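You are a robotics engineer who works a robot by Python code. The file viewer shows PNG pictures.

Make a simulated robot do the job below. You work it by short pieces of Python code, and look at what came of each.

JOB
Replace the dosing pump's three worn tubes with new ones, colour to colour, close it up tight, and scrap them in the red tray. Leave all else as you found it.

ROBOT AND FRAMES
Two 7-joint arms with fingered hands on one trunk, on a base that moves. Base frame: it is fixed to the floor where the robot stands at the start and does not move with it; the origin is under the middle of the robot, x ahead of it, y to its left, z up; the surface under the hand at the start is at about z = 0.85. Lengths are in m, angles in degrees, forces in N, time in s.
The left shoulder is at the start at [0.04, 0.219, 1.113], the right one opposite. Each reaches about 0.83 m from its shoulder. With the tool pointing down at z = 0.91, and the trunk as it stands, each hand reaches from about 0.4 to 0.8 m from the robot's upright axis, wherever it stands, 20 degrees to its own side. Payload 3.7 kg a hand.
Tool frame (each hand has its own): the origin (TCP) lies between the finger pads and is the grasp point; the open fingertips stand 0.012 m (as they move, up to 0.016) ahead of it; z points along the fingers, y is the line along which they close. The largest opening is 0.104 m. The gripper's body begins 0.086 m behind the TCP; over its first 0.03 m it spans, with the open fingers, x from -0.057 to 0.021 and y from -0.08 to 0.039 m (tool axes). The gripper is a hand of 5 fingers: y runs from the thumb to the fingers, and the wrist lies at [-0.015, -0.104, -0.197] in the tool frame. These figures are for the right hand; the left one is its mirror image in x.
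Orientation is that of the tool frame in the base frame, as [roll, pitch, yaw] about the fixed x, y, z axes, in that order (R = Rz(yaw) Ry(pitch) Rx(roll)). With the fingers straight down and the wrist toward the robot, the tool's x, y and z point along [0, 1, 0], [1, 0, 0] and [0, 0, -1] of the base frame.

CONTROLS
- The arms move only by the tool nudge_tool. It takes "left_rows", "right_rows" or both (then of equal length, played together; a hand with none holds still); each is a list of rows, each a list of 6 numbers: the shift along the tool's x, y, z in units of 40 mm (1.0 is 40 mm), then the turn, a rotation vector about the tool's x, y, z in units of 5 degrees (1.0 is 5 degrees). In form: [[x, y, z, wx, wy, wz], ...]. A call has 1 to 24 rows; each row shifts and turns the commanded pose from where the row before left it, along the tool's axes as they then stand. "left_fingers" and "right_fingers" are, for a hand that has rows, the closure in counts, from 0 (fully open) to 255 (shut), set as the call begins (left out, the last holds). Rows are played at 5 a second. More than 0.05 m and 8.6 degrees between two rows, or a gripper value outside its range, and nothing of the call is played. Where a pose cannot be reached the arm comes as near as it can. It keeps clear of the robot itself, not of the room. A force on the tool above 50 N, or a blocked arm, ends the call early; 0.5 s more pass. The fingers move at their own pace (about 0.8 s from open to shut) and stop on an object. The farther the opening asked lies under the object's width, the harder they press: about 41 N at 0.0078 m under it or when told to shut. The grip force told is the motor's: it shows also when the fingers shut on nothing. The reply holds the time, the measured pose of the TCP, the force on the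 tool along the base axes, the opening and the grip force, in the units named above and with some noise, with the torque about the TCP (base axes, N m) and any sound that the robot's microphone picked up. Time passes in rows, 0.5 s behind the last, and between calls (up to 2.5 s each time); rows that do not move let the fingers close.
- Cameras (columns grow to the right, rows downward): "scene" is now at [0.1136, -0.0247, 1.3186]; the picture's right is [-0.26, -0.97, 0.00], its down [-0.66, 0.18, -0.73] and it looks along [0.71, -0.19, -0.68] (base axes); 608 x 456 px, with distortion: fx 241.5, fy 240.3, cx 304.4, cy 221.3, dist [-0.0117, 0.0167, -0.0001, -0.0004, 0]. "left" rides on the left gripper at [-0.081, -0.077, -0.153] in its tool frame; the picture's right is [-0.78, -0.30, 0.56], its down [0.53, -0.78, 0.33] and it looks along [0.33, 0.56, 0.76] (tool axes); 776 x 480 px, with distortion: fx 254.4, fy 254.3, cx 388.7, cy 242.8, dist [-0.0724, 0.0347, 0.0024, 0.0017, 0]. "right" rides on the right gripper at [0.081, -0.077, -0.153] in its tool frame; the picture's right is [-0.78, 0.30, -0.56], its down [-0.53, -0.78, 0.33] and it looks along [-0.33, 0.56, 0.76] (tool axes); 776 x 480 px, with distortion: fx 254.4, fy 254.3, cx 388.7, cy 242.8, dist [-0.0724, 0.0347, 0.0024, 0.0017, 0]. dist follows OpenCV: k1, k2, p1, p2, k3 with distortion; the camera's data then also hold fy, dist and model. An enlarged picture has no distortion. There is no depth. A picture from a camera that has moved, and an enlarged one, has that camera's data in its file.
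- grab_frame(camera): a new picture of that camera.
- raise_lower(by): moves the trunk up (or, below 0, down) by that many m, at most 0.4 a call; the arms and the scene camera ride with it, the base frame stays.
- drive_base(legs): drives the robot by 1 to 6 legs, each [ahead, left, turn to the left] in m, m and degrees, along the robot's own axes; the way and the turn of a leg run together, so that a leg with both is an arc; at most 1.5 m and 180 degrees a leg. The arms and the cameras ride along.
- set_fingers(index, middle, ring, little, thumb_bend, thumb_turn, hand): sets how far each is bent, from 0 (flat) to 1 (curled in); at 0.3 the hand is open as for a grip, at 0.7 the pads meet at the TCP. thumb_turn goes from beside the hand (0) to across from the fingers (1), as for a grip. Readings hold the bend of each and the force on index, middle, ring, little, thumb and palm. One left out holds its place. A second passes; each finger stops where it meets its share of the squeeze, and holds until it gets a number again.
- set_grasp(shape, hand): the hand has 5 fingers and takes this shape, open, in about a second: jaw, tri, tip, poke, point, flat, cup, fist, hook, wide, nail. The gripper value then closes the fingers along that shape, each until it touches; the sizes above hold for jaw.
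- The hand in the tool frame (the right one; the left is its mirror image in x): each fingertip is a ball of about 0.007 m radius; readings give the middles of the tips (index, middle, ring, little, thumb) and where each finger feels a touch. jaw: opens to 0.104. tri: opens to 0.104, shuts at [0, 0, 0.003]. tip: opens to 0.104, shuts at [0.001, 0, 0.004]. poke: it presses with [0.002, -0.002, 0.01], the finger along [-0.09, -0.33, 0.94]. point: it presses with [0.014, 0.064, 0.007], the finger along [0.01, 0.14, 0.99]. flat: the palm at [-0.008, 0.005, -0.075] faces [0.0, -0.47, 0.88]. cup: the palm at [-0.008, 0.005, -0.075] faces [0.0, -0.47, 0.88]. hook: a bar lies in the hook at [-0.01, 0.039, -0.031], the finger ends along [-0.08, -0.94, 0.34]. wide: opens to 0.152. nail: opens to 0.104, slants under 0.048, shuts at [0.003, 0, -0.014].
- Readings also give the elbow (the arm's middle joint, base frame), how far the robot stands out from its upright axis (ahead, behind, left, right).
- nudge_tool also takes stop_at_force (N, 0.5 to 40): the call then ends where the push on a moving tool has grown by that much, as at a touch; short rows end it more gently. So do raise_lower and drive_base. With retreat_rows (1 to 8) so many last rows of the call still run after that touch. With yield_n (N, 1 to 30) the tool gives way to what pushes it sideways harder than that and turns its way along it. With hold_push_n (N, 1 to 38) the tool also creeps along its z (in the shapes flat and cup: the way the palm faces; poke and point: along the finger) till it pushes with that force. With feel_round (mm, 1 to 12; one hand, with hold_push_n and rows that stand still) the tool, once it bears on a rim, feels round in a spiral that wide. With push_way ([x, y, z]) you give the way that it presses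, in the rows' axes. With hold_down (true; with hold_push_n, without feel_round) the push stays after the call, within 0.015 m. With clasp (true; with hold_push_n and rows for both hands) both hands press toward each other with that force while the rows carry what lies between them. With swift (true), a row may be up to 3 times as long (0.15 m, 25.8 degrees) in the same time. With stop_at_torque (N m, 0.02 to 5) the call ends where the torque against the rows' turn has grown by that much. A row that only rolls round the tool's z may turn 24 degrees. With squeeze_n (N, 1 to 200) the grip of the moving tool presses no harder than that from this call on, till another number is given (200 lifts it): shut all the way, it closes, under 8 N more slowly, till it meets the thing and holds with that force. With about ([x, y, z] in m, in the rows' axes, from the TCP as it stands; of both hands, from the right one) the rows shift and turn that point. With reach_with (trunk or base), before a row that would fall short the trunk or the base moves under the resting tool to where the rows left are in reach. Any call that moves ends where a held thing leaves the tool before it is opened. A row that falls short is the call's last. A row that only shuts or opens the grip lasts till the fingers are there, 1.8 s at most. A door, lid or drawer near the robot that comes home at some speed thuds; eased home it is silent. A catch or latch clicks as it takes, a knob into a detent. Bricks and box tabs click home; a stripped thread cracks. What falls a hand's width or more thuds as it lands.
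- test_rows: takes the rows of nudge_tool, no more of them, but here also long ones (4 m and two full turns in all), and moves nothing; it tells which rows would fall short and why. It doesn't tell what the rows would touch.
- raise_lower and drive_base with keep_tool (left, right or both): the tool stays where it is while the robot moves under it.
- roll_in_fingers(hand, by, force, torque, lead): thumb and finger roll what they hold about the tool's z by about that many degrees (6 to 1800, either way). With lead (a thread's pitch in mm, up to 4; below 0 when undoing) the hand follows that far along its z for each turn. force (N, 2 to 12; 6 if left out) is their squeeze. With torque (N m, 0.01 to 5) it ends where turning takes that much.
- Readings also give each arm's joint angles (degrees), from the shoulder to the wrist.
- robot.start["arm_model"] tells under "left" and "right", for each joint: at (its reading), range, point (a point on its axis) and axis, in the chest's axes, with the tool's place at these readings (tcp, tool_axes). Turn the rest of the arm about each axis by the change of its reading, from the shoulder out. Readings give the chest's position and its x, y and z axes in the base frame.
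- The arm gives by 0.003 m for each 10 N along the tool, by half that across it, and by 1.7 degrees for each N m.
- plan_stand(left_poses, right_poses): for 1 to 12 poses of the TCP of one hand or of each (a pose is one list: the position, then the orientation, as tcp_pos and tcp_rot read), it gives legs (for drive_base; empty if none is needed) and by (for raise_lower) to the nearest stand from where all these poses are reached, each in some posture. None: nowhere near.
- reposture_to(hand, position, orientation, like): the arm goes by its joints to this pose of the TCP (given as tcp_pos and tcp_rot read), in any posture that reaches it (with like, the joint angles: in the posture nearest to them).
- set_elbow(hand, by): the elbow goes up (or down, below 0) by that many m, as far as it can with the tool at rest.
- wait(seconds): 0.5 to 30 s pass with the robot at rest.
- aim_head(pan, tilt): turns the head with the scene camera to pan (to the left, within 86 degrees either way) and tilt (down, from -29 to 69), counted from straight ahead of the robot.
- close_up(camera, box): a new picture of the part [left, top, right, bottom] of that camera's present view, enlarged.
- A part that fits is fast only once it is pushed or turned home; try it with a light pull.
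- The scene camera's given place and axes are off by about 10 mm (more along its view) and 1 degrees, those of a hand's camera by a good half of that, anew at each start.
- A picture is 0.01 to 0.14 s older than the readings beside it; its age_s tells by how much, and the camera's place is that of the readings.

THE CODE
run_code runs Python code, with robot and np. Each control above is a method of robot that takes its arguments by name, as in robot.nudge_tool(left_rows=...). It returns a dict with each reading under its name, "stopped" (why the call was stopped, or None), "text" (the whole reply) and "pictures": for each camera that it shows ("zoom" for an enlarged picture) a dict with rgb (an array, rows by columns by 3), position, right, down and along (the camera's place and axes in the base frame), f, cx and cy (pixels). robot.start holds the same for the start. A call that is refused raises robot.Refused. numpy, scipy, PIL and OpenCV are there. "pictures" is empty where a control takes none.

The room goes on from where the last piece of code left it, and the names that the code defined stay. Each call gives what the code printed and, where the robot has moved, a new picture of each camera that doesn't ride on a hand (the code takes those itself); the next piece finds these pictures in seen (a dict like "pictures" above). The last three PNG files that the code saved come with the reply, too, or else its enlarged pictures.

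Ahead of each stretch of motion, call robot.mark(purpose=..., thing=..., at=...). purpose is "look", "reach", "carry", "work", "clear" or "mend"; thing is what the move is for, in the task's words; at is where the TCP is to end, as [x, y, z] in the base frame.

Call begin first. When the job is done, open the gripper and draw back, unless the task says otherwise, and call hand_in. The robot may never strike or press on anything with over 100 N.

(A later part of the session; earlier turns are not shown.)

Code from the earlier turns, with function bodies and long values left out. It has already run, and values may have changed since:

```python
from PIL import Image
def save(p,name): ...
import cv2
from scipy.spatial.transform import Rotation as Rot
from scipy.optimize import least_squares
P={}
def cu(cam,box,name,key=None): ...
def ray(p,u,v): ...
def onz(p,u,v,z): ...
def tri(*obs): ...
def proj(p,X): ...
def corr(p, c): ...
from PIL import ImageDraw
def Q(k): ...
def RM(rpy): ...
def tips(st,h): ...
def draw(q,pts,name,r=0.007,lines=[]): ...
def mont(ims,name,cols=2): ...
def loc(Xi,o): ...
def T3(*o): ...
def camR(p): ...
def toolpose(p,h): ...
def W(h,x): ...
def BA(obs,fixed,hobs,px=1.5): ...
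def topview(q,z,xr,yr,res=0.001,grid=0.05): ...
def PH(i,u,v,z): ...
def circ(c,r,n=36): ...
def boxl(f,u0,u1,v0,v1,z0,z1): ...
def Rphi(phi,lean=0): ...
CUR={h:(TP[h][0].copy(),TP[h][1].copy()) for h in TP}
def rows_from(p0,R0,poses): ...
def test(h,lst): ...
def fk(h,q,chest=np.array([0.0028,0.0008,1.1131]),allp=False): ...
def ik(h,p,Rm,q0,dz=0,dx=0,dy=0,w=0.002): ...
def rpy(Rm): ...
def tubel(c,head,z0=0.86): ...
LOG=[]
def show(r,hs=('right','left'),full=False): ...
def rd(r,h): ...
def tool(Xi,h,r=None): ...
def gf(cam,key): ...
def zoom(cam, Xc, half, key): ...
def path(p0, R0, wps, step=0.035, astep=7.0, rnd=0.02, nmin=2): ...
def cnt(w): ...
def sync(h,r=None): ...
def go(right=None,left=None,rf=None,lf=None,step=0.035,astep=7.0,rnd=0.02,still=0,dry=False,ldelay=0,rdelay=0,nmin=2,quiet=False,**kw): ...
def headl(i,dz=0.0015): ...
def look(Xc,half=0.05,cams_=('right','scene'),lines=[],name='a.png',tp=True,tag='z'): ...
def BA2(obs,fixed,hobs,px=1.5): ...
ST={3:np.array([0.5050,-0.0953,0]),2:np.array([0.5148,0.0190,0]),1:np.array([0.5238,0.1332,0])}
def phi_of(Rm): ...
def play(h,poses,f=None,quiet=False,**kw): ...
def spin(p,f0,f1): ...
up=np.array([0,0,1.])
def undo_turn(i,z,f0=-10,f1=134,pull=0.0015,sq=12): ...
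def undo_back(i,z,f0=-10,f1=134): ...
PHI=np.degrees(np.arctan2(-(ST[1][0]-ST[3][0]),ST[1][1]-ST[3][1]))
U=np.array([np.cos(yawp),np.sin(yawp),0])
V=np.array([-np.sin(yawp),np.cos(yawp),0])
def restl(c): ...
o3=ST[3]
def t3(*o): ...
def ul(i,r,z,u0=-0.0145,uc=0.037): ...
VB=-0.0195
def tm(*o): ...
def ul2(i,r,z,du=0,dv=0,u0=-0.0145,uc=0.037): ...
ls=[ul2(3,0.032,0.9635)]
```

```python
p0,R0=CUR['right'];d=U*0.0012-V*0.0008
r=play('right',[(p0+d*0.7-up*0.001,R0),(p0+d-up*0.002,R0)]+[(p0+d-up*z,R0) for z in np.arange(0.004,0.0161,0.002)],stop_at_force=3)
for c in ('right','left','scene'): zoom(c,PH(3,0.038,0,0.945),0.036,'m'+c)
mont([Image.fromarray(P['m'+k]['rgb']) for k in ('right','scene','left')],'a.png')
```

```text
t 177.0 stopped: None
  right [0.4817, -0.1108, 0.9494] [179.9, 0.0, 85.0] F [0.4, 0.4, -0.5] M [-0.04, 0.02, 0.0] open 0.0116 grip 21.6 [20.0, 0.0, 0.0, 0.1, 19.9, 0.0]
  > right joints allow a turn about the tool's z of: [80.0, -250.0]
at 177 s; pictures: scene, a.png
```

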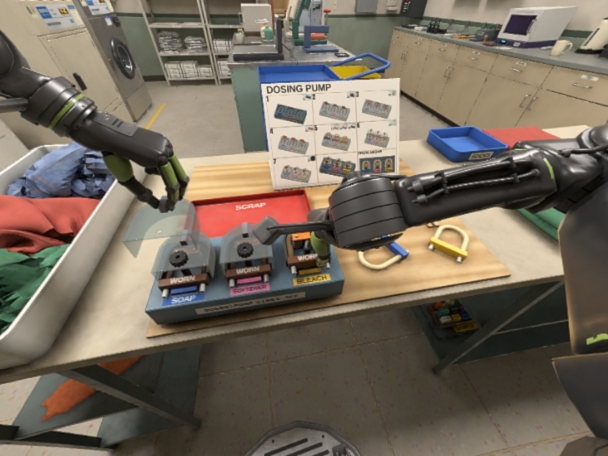

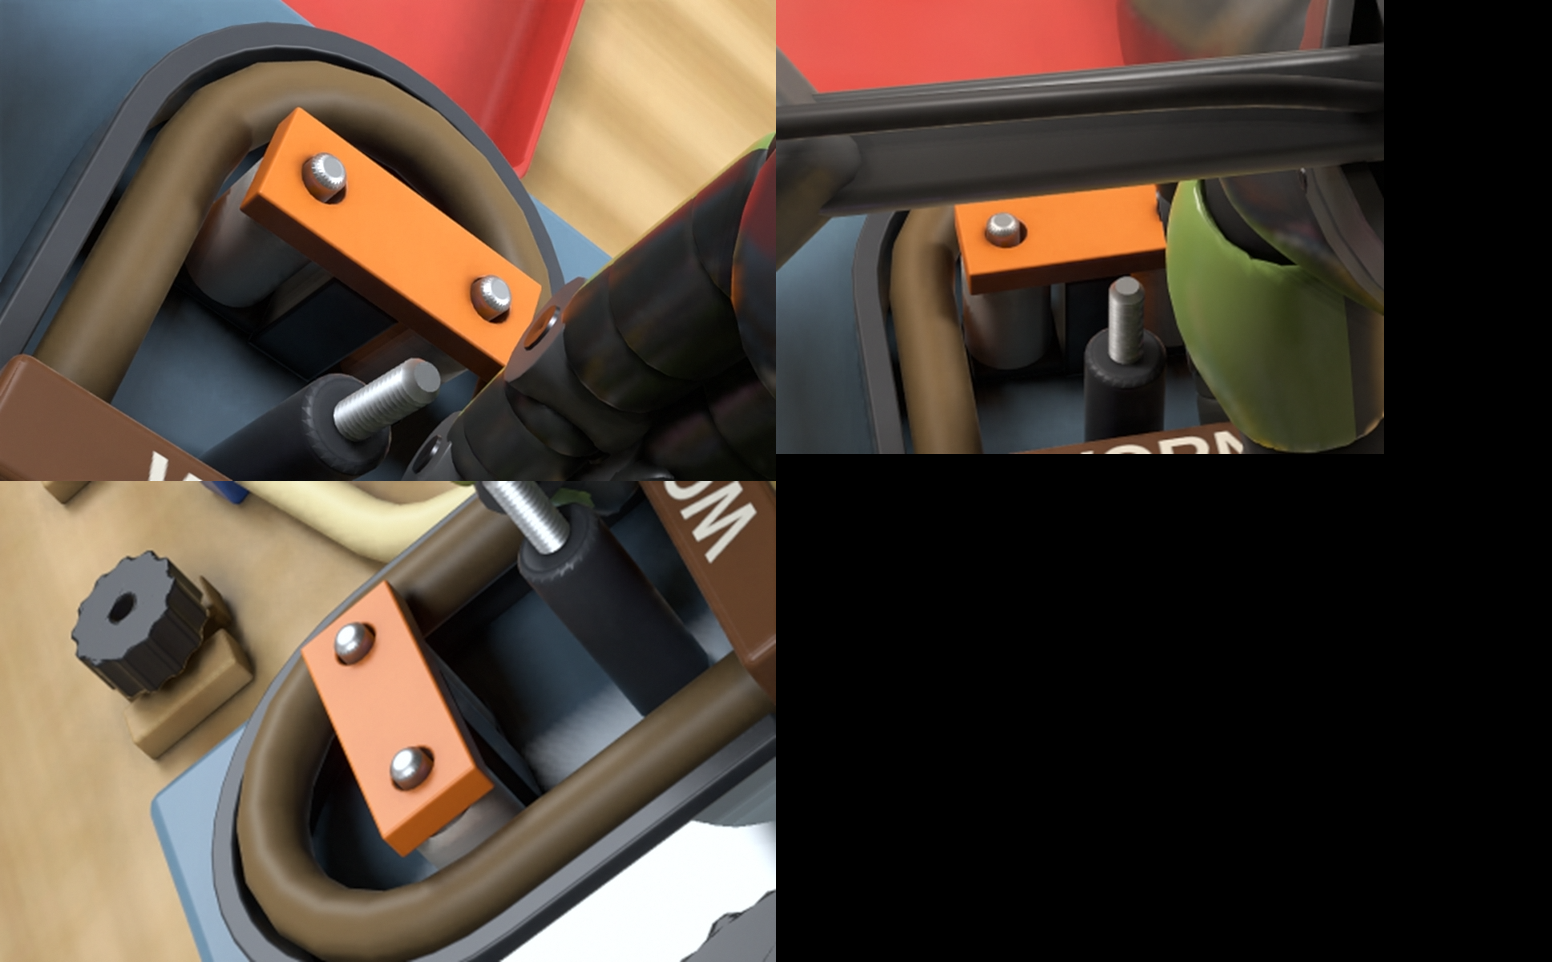

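```python
robot.mark(purpose='carry',thing='worn bleach tube',at=[0.68,-0.12,0.885])
p0,R0=CUR['right']
r=play('right',[(p0+U*a+up*z,R0) for a,z in [(0.0015,0.001),(0.003,0.003),(0.004,0.005),(0.004,0.008),(0.004,0.011),(0.004,0.014),(0.004,0.017)]],stop_at_force=3)
for c in ('right','left','scene'): zoom(c,PH(3,0.038,0,0.95),0.04,'m'+c)
mont([Image.fromarray(P['m'+k]['rgb']) for k in ('right','scene','left')],'a.png')
```

```text
t 178.4 stopped: stopped in row 4 (right hand): the force on the tool changed by as much as was asked; the commanded pose now lies on the row's line, as far along as the tool got
  right [0.4834, -0.1128, 0.9527] [-180.0, 0.0, 85.0] F [-2.5, 0.4, 0.5] M [-0.02, 0.09, 0.0] open 0.0112 grip 21.9 [18.8, 0.0, 0.1, 0.0, 21.6, 0.0]
  > right joints allow a turn about the tool's z of: [110.0, -250.0]
  > stopped in row 4 (right hand): the force on the tool changed by as much as was asked; the commanded pose now lies on the row's line, as far along as the tool got
at 178 s; pictures: scene, a.png
```

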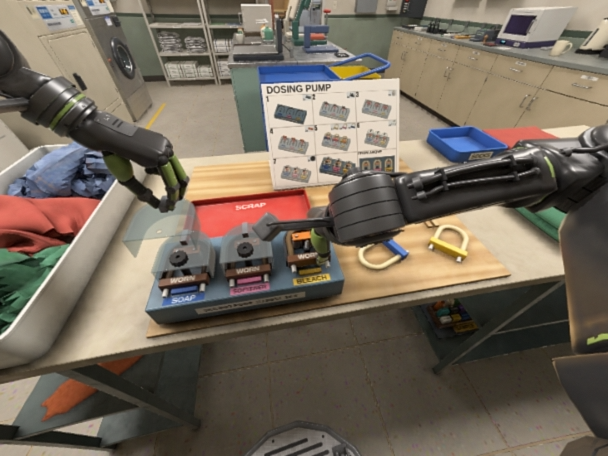

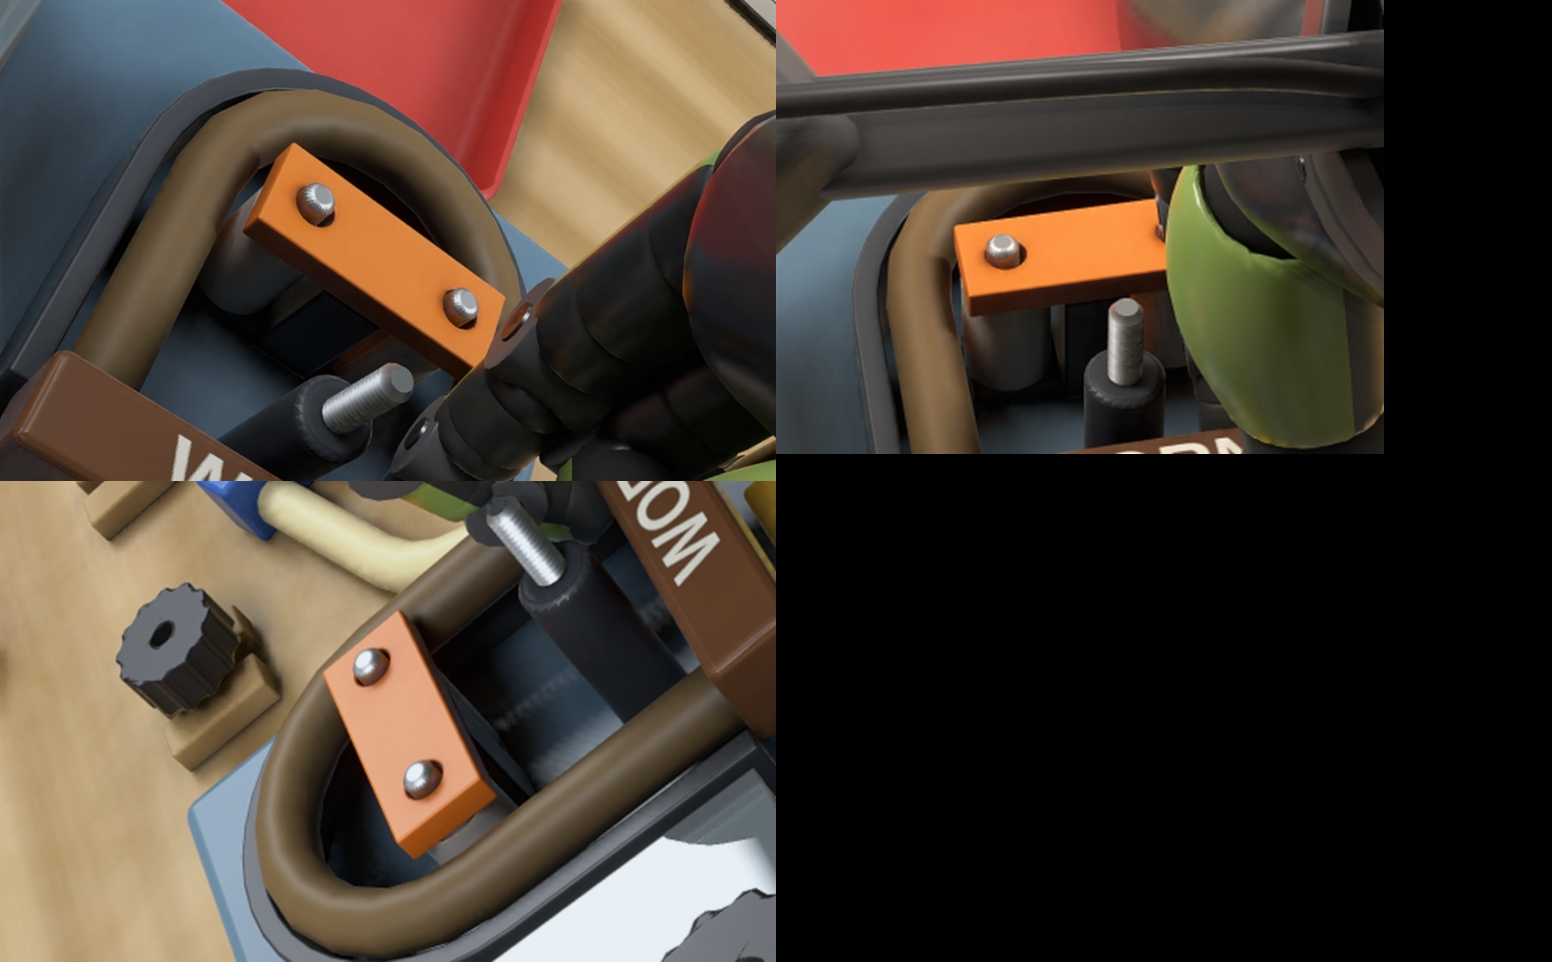

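```python
p0,R0=CUR['right'];R0=Rphi(PHI-0.2)
r=play('right',[(p0+U*a+up*z,R0) for a,z in [(0,0.002),(0.0005,0.005),(0.001,0.008),(0.001,0.011),(0.001,0.014)]],stop_at_force=5)
for c in ('right','left','scene'): zoom(c,PH(3,0.038,0,0.95),0.04,'m'+c)
mont([Image.fromarray(P['m'+k]['rgb']) for k in ('right','scene','left')],'a.png')
```

```text
t 179.9 stopped: None
  right [0.4848, -0.1137, 0.966] [179.9, 0.0, 84.9] F [0.0, -0.1, -0.6] M [-0.02, 0.03, 0.01] open 0.0112 grip 22.2 [20.2, 0.1, 0.1, 0.0, 20.1, 0.0]
  > right joints allow a turn about the tool's z of: [120.0, -250.0]
at 180 s; pictures: scene, a.png
```

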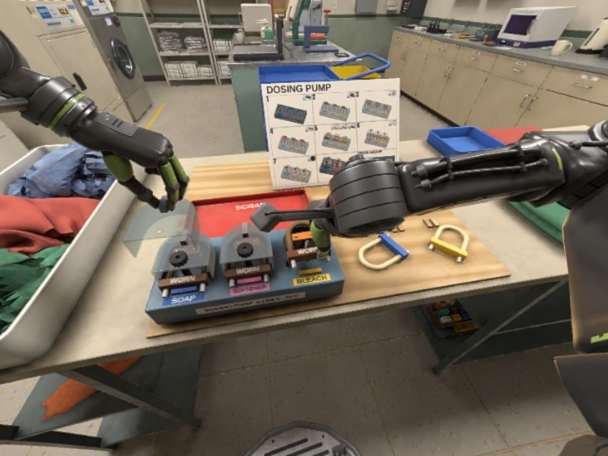

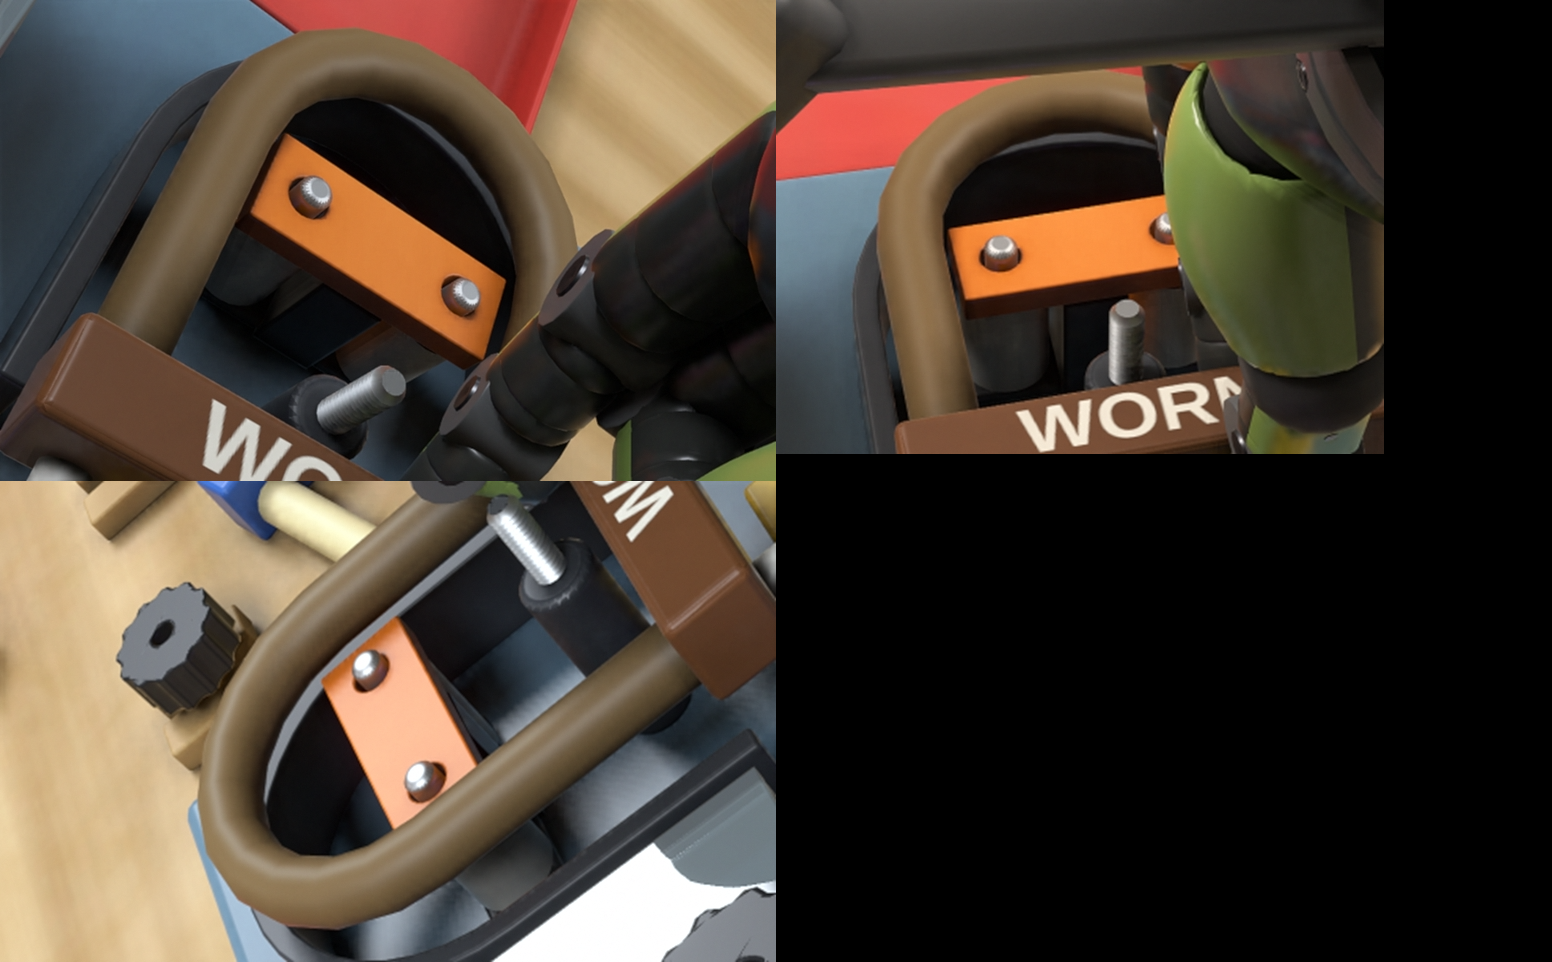

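```python
from scipy.spatial import ConvexHull
from scipy.ndimage import map_coordinates, gaussian_filter
DIM=dict(R=0.032,Lc=0.058,r=0.0055,h=0.006,bt=0.008,bl=0.041,bh=0.018)
def pose6(x): return np.array(x[:3]),Rot.from_euler('xyz',x[3:6],degrees=True).as_matrix()
def tube_edges(x,q,D,hull=None):
    # returns image points, outward normals, kind (0 tube, 1 bridge), hull order
    p,Rm=pose6(x);c=[];t=[]
    for s_ in np.linspace(D['bt']+0.006,D['Lc'],12)[:-1]: c.append([s_,D['R'],D['h']]);t.append([1,0,0])
    for a in np.linspace(0,np.pi,29): c.append([D['Lc']+D['R']*np.sin(a),D['R']*np.cos(a),D['h']]);t.append([np.cos(a),-np.sin(a),0])
    for s_ in np.linspace(D['Lc'],D['bt']+0.006,12)[1:]: c.append([s_,-D['R'],D['h']]);t.append([-1,0,0])
    c=p+np.array(c)@Rm.T;t=np.array(t,float)@Rm.T
    n=np.cross(t,c-q['position']);n/=np.linalg.norm(n,axis=1)[:,None]
    A=np.r_[c+n*D['r'],c-n*D['r']];Cn=np.r_[c,c];kind=[0]*len(A)
    b=0.0015
    cs=p+np.array([[sx*(D['bt']-b),sy*(D['bl']-b),z] for sx in(-1,1) for sy in(-1,1) for z in (b,D['bh']-b)])@Rm.T
    if hull is None: hull=ConvexHull(proj(q,cs)).vertices
    mid=cs.mean(0);B=[];Bc=[]
    for i,j in zip(hull,np.roll(hull,-1)):
        long_=(i^j)==2
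        for s_ in (np.linspace(0.05,0.95,16) if long_ else np.linspace(0.25,0.75,4)):
            m=cs[i]+(cs[j]-cs[i])*s_;nn=np.cross(cs[j]-cs[i],m-q['position']);nn/=np.linalg.norm(nn)
            if nn@(m-mid)<0: nn=-nn
            B.append(m+nn*b);Bc.append(m)
    A=np.r_[A,B];Cn=np.r_[Cn,Bc];kind+=[1]*len(B)
    uv=proj(q,A);nn=uv-proj(q,Cn);nn/=np.linalg.norm(nn,axis=1)[:,None]
    return uv,nn,np.array(kind),hull
def hsv_ok(px,name):
    h,s_,v=cv2.cvtColor(np.clip(px,0,255).astype(np.uint8).reshape(-1,1,3),cv2.COLOR_RGB2HSV).reshape(-1,3).T.astype(float)
    return {'worn':(h>10)&(h<26)&(s_>55)&(v>40)&(v<175),'brown':((h<17)|(h>172))&(s_>55)&(v>35)&(v<190),'cream':(h>15)&(h<35)&(s_>25)&(s_<135)&(v>95),
     'blue':(h>102)&(h<122)&(s_>105),'pink':(h>155)&(s_>60)&(v>70),'yellow':(h>16)&(h<32)&(s_>130)&(v>70)}[name]
def search(q,uv,nn,w):
    if 'sm' not in q: q['sm']=gaussian_filter(q['rgb'].astype(float),(0.8,0.8,0))
    ss=np.arange(-w-4,w+4.1,0.5);pts=uv[:,None]+nn[:,None]*ss[None,:,None]
    prof=np.stack([map_coordinates(q['sm'][...,k],[pts[...,1],pts[...,0]],order=1,mode='nearest') for k in range(3)],-1)
    g=np.zeros(prof.shape[:2]);g[:,2:-2]=np.linalg.norm(prof[:,4:]-prof[:,:-4],axis=-1)
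    gw=g*np.exp(-0.5*(ss/(w*0.9))**2);gw[:,:8]=0;gw[:,-8:]=0
    k=gw.argmax(1);idx=np.arange(len(k));H,Wd=q['rgb'].shape[:2]
    tg=pts[idx,k];ok=(g[idx,k]>14)&(tg[:,0]>3)&(tg[:,0]<Wd-4)&(tg[:,1]>3)&(tg[:,1]<H-4)
    return tg,ok,prof[idx,np.maximum(k-8,0)]
def fit_tubes(items,D,freeD=[],ws=(12,8,5,4),name=None,verbose=True):
    # items: dicts with x, views, cols, sig (prior on the 6 pose numbers)
    D=dict(D);xs=[np.array(it['x'],float) for it in items]
    for w in ws:
        M=[]
        for it,x in zip(items,xs):
            m=[]
            for q in it['views']:
                uv,nn,kind,hull=tube_edges(x,q,D);tg,ok,px=search(q,uv,nn,w)
                ok&=np.where(kind==0,hsv_ok(px,it['cols'][0]),hsv_ok(px,it['cols'][1]));m.append((q,tg,nn,ok,hull))
            M.append(m)
        def res(z):
            Dd=dict(D);Dd.update(dict(zip(freeD,z[6*len(items):])));r=[]
            for i,(it,m) in enumerate(zip(items,M)):
                x=z[6*i:6*i+6]
                for q,tg,nn,ok,hull in m:
                    uv=tube_edges(x,q,Dd,hull)[0];r.append(((uv-tg)*nn).sum(1)[ok])
                r.append((x-np.array(it['x']))/np.array(it['sig']))
            return np.concatenate(r)
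        s=least_squares(res,np.r_[np.concatenate(xs),[D[k] for k in freeD]],loss='cauchy',f_scale=max(1.2,w/4),x_scale=np.r_[[.001,.001,.001,1,1,1]*len(items),[.001]*len(freeD)],max_nfev=25)
        xs=[s.x[6*i:6*i+6] for i in range(len(items))];D.update(dict(zip(freeD,s.x[6*len(items):])))
    ims=[]
    for x,m in zip(xs,M):
        for q,tg,nn,ok,hull in m:
            uv=tube_edges(x,q,D,hull)[0];im=Image.fromarray(q['rgb']).copy();d=ImageDraw.Draw(im)
            for a,o in zip(uv,ok): d.ellipse([a[0]-1.5,a[1]-1.5,a[0]+1.5,a[1]+1.5],fill=(0,255,0) if o else (255,0,0))
            ims.append(im)
    if name: mont(ims,name)
    if verbose: print('median px',np.median(np.abs(s.fun)).round(2),len(s.fun))
    return xs,D
items=[dict(x=[0.527,-0.318,0.86,0,0,105],views=[Q('Sblue'),Q('Rb')],cols=('cream','blue'),sig=[.01,.01,.002,.3,3,5]),
       dict(x=[0.679,-0.369,0.86,0,0,60],views=[Q('Spink'),Q('Rpink')],cols=('cream','pink'),sig=[.01,.01,.002,.3,3,5]),
       dict(x=[0.484,-0.442,0.86,0,0,-50],views=[Q('Syel'),Q('Rt')],cols=('cream','yellow'),sig=[.01,.01,.002,.3,3,5])]
xs,D2=fit_tubes(items,DIM,freeD=['R','Lc','r','h','bt','bl','bh'],name='a.png');print(np.array(xs),{k:round(v*1000,1) for k,v in D2.items()})
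```

```text
median px 0.52 721
[[  0.525   -0.3144   0.8608   0.1206   0.8268 106.1477]
 [  0.677   -0.3666   0.8625   0.4516   0.512   57.2292]
 [  0.4836  -0.4364   0.8607  -0.0856   0.2322 -52.5305]] {'R': np.float64(31.2), 'Lc': np.float64(57.0), 'r': np.float64(5.4), 'h': np.float64(6.5), 'bt': np.float64(7.8), 'bl': np.float64(40.6), 'bh': np.float64(18.9)}
at 180 s; pictures: a.png
```

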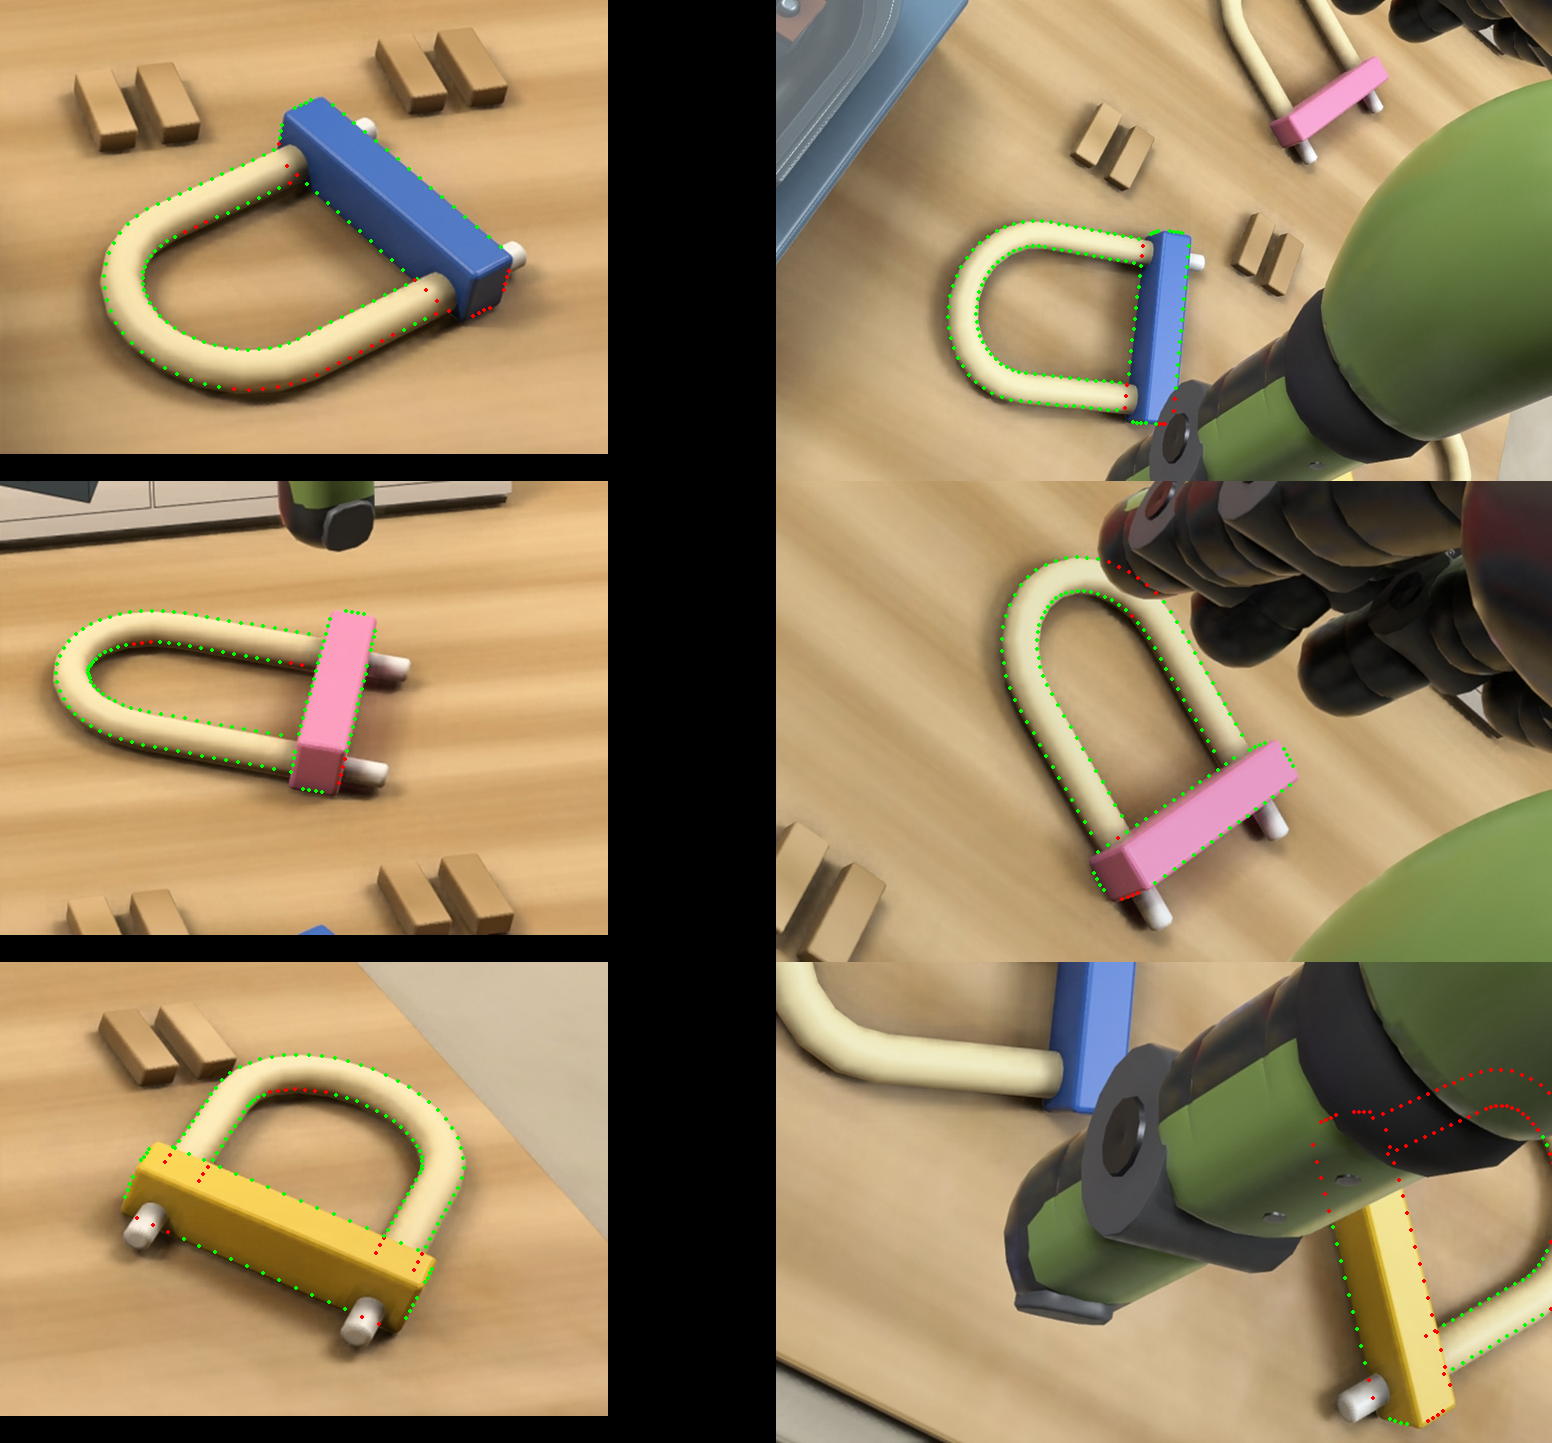

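```python
DIM=dict(D2);DIM['r']=0.0055
NEW=dict(zip(['blue','pink','yellow'],xs))
def rel(x,i): return np.r_[np.round(loc(np.array(x[:3]),ST[i])*1000,1),np.round([x[3],x[4],x[5]-PHI],1)]
xs,_=fit_tubes([dict(x=list(PH(3,-0.0227,0,0.9175))+[0,0,PHI],views=[Q('o3'+k) for k in ('right','scene','left')],cols=('worn','brown'),sig=[.005,.005,.003,1,1,3])],DIM,ws=(8,5,4),name='a.png');print('seated',rel(xs[0],3))
for c in ('right','left','scene'): zoom(c,PH(3,0.02,0,0.955),0.06,'m'+c)
xs,_=fit_tubes([dict(x=list(PH(3,-0.0195,0,0.9485))+[0,0,PHI],views=[Q('m'+k) for k in ('right','scene','left')],cols=('worn','brown'),sig=[.005,.005,.003,3,3,3])],DIM,name='b.png');print('now',rel(xs[0],3))
p,Rm=pose6(xs[0]);print('in tool',tool(p,'right'))
```

```text
median px 0.97 203
seated [-21.1   0.5 916.3   1.9   0.3  -0.5]
median px 1.07 313
now [-17.7   0.2 947.   -1.5   0.6   0.9]
in tool [0.0202 0.0007 0.019 ]
at 180 s; pictures: a.png, b.png
```

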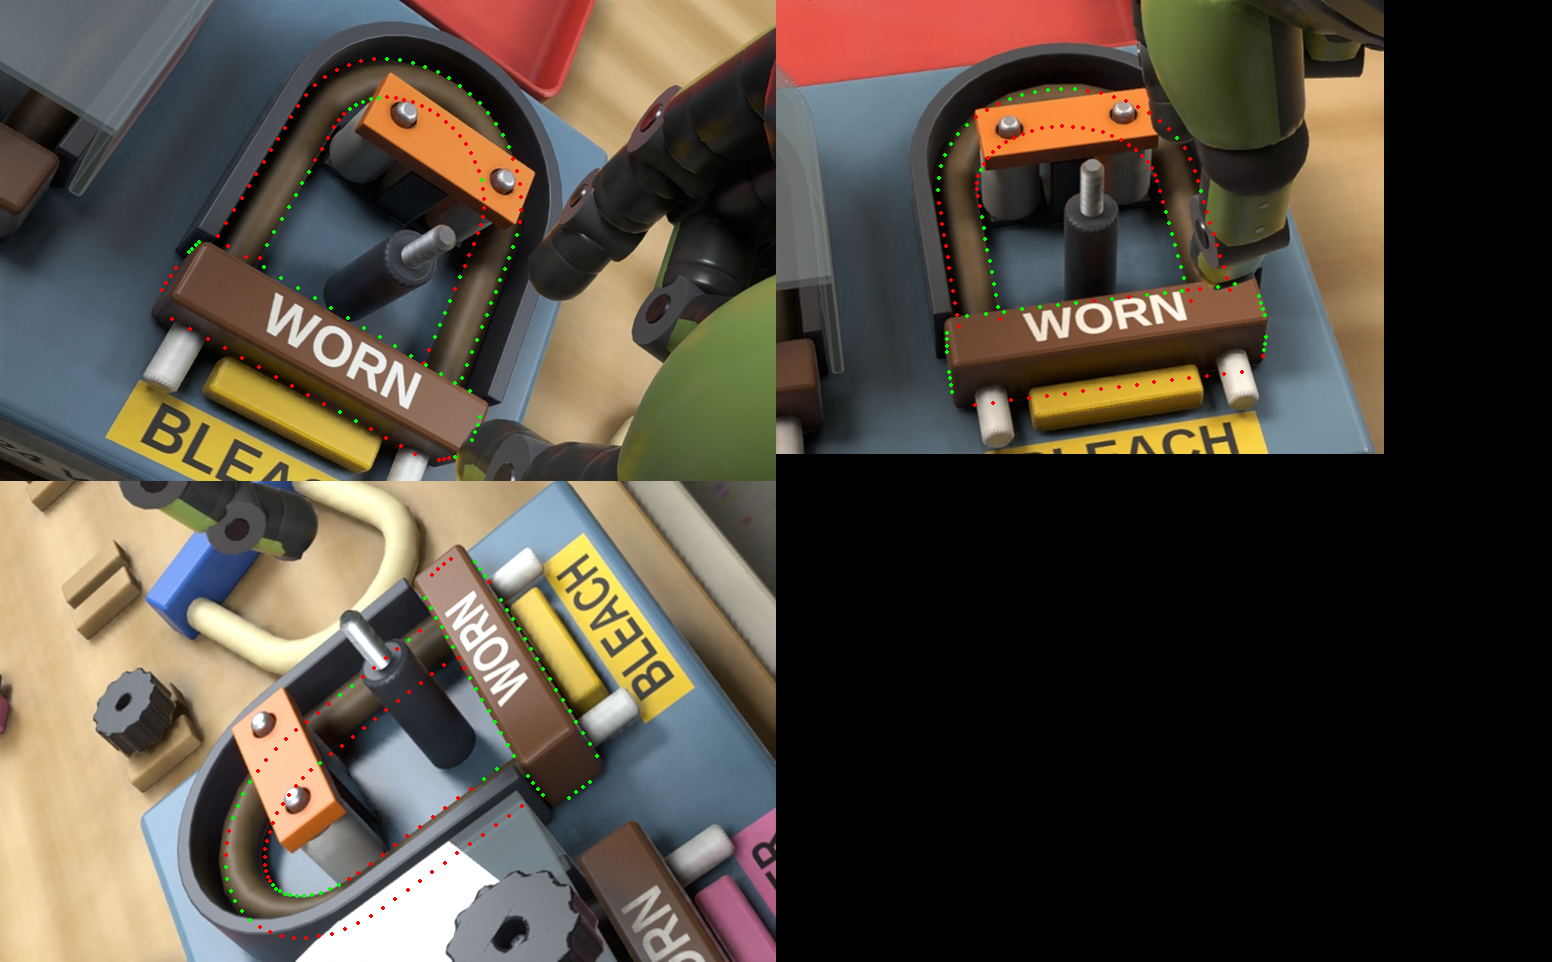

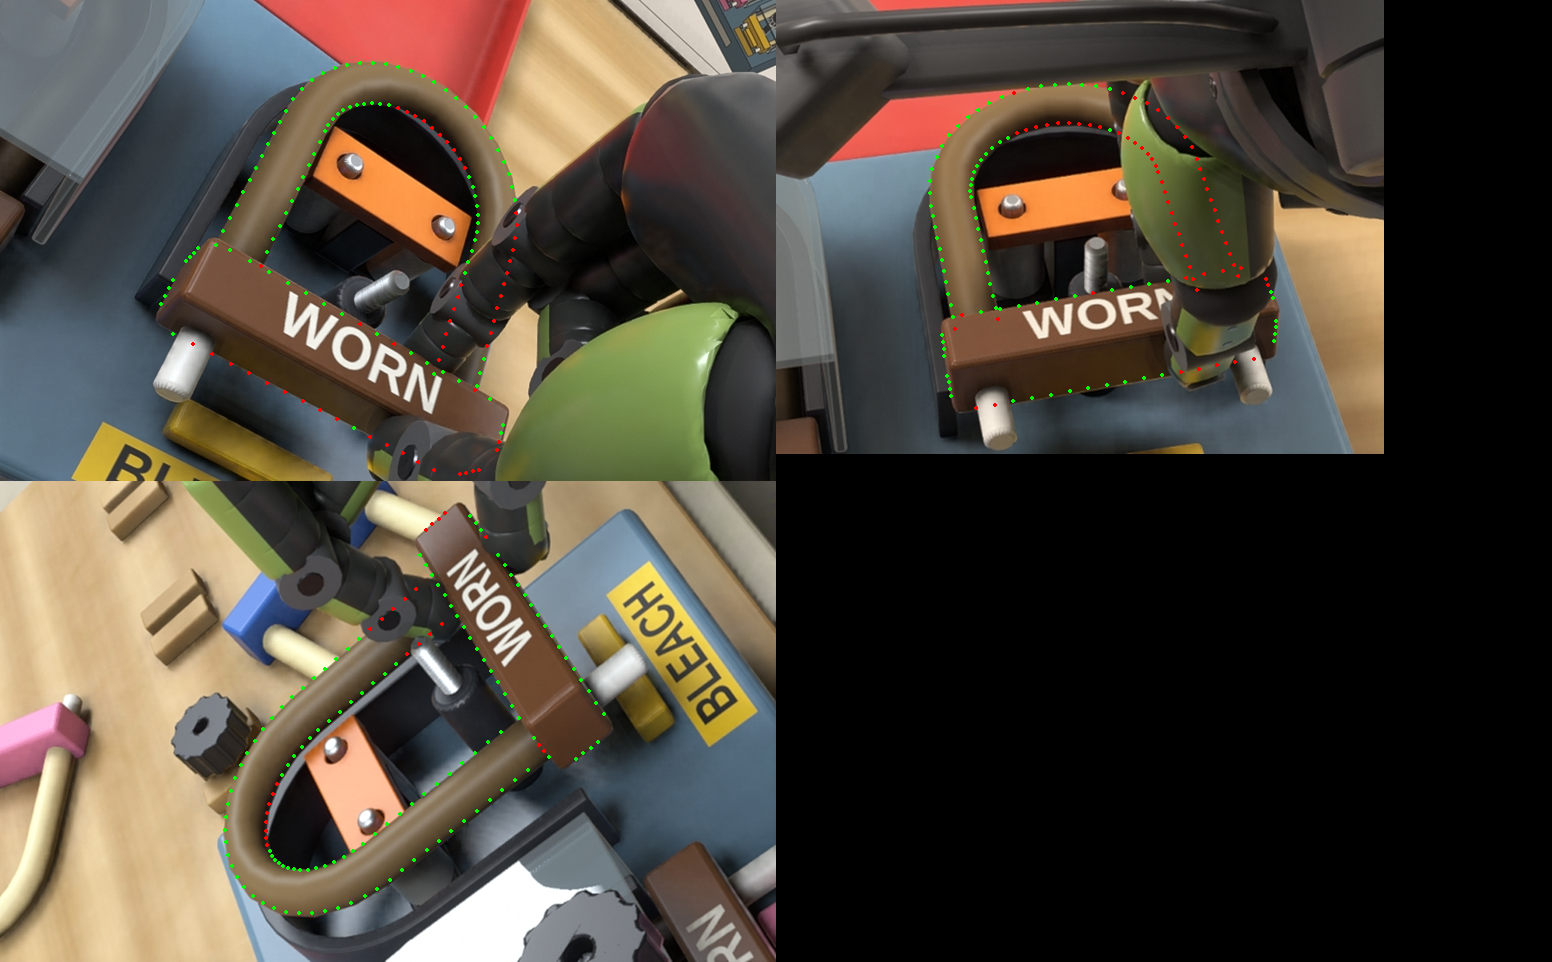

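```python
sync('right');p0,R0=CUR['right']
RP_=Rphi(PHI)
wr=[(np.r_[p0[:2],1.005],RP_),(PH(3,0.15,-0.009,1.005),RP_),(PH(3,0.173,-0.008,0.96),RP_),(PH(3,0.173,-0.008,0.897),RP_)]
pl=go(right=wr,dry=True,rnd=0.015)
print(np.array([loc(p,ST[3]) for p,_ in pl['right']]))
r=go(right=wr,rnd=0.015)
look(PH(3,0.2,0.01,0.87),0.09,cams_=('right','scene'),name='a.png')
```

```text
11 rows: ['every row is in reach']
[[-0.0186 -0.02    0.9844]
 [-0.0056 -0.0191  1.0049]
 [ 0.0277 -0.017   1.005 ]
 [ 0.0611 -0.0148  1.005 ]
 [ 0.0945 -0.0126  1.005 ]
 [ 0.1279 -0.0104  1.005 ]
 [ 0.1551 -0.0088  0.9947]
 [ 0.17   -0.0081  0.9649]
 [ 0.173  -0.008   0.9322]
 [ 0.173  -0.008   0.9087]
 [ 0.173  -0.008   0.897 ]]
t 182.6 stopped: None
  right [0.6791, -0.1143, 0.8984] [-180.0, 0.0, 85.4] F [0.8, -0.5, -1.0] M [-0.02, 0.03, -0.02] open 0.0112 grip 22.3 [20.0, 0.0, 0.0, 0.0, 19.9, 0.1]
  > right joints allow a turn about the tool's z of: [110.0, -120.0]
   err right [2.3 3.2 1.4] [0.  0.  0.1]
at 183 s; pictures: scene, a.png
```

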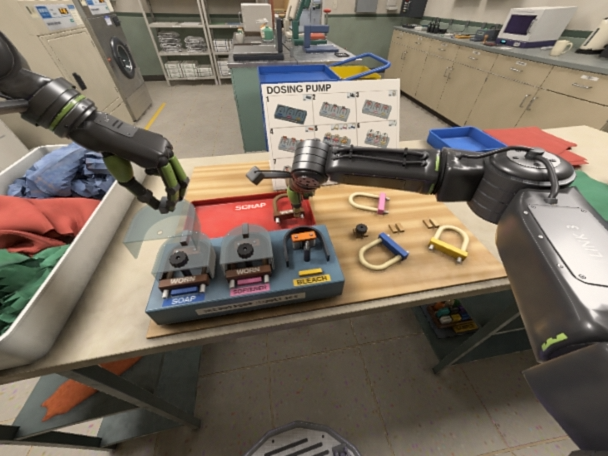

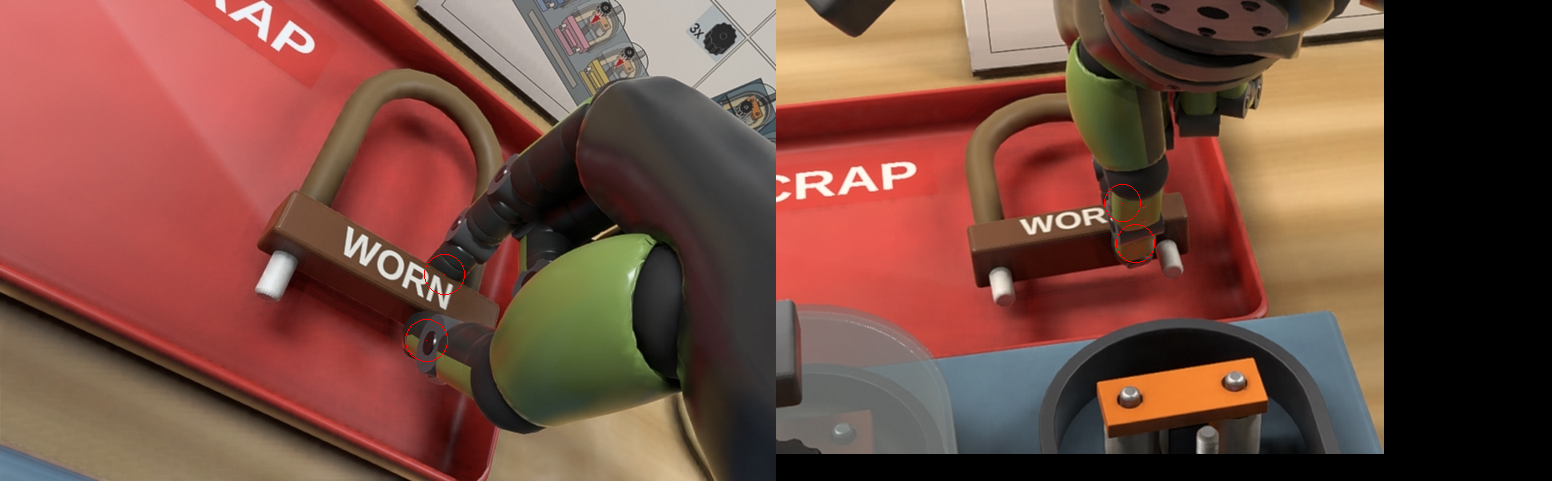

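```python
sync('right');p0,R0=CUR['right']
r=go(right=[(np.r_[p0[:2]-0.001,0.878],R0)],step=0.005,stop_at_force=2.5)
def tube_grip(x,h=0.0187):
    a=np.radians(x[5]);v=np.array([-np.sin(a),np.cos(a),0]);return np.r_[x[:2],0.8608+h]+v*VB,Rphi(x[5])
pg,Rg=tube_grip(NEW['yellow']);p0,R0=CUR['right']
robot.mark(purpose='reach',thing='new yellow tube',at=[float(a) for a in pg])
wr=[(p0+up*0.07,R0),(np.array([0.6,-0.27,0.985]),Rphi(-22)),(pg+up*0.085,Rphi(NEW['yellow'][5]+3)),(pg+up*0.04,Rg)]
go(right=wr,dry=True,rdelay=1,rnd=0.025)
r=go(right=wr,rdelay=1,rf=cnt(0.027),rnd=0.025)
def seetube(x0,cols,cams_,sig,name='a.png',half=0.065,ws=(12,8,5,4)):
    p,Rm=pose6(x0)
    for c in cams_: zoom(c,p+Rm@[0.035,0,0.008],half,'t'+c)
    xs,_=fit_tubes([dict(x=list(x0),views=[Q('t'+k) for k in cams_],cols=cols,sig=sig)],DIM,name=name,ws=ws);return xs[0]
x=seetube(NEW['yellow'],('cream','yellow'),('right','scene'),[.005,.005,.001,.3,.5,3]);print(x,NEW['yellow'])
```

```text
t 184.2 stopped: stopped in row 6 (right hand): the force on the tool changed by as much as was asked; the commanded pose now lies on the row's line, as far along as the tool got
  right [0.6772, -0.1155, 0.8815] [-180.0, 0.0, 85.4] F [0.1, -0.3, 0.8] M [0.0, -0.01, -0.01] open 0.0112 grip 22.3 [20.1, 0.0, 0.0, 0.0, 20.1, 0.0]
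  > right joints allow a turn about the tool's z of: [110.0, -120.0]
  > stopped in row 6 (right hand): the force on the tool changed by as much as was asked; the commanded pose now lies on the row's line, as far along as the tool got
   err right [-0.9 -0.2  3.5] [0. 0. 0.]
18 rows: ['every row is in reach']
t 189.5 stopped: None
  right [0.4682, -0.4504, 0.9196] [-179.8, -0.1, 37.6] F [0.3, -0.8, -0.4] M [-0.03, 0.01, -0.04] open 0.0276 grip 0.0 [0.0, 0.0, 0.0, 0.0, 0.0, 0.0]
  > right joints allow a turn about the tool's z of: [100.0, -230.0]
   err right [ 0.1 -2.2  0.1] [0.2 0.  0.1]
median px 0.99 237
[  0.4848  -0.4383   0.8594  -1.0075  -0.0989 -53.6611] [  0.4836  -0.4364   0.8607  -0.0856   0.2322 -52.5305]
at 190 s; pictures: scene, a.png
```

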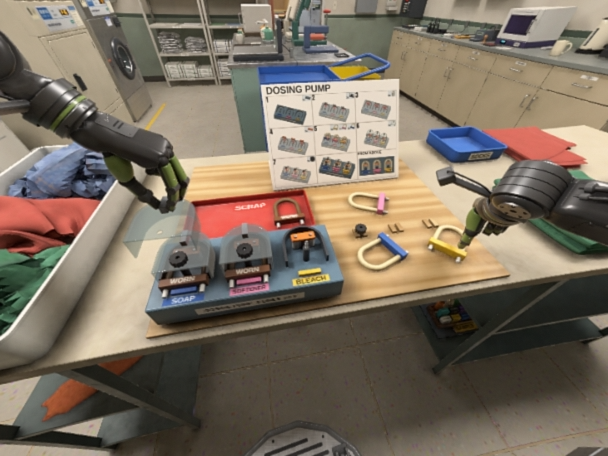

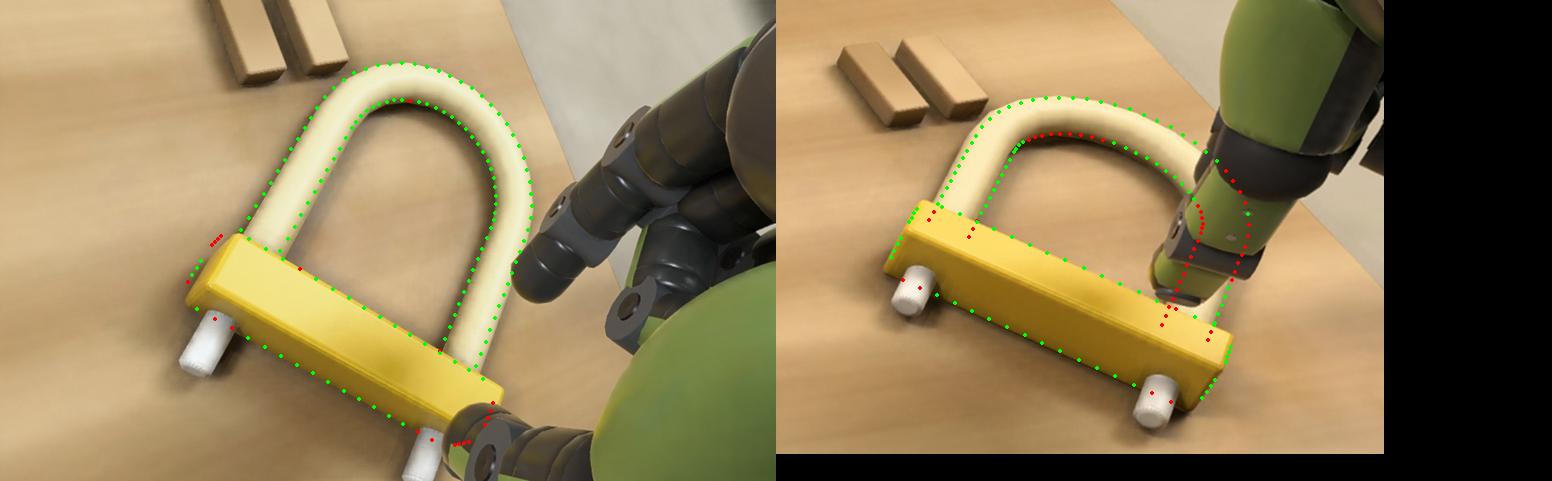

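```python
def inhand(x,key='tright',h='right'):
    pt,Rt=toolpose(P[key],h);p,Rm=pose6(x);return Rt.T@(p-pt),Rt.T@Rm
x=seetube(NEW['yellow'],('cream','yellow'),('right',),[.005,.005,.002,.5,.5,3],ws=(14,10,6,4));print(x,toolpose(P['tright'],'right')[0],LOG[-1]['right_tcp_pos'])
def grip_target(x,h=0.0187):
    pt,Rt=toolpose(P['tright'],'right');pm,Rm=rd(LOG[-1],'right')
    a=np.radians(x[5]);v=np.array([-np.sin(a),np.cos(a),0])
    g=np.array(x[:3])+v*VB+up*h
    g=g+(pm-pt)            # the same shift, told in the readings' frame
    print('grip z by camera',g[2]);g[2]=np.clip(g[2],0.8785,0.8805)
    return g,Rphi(x[5])
pg,Rg=grip_target(x);print(pg)
```

```text
median px 0.49 143
[  0.4836  -0.4384   0.8612   0.4312   0.6435 -52.566 ] [ 0.4678 -0.4501  0.9194] [0.4682, -0.4504, 0.9196]
grip z by camera 0.8801646074604528
[ 0.4685 -0.4506  0.8802]
at 190 s; pictures: a.png
```

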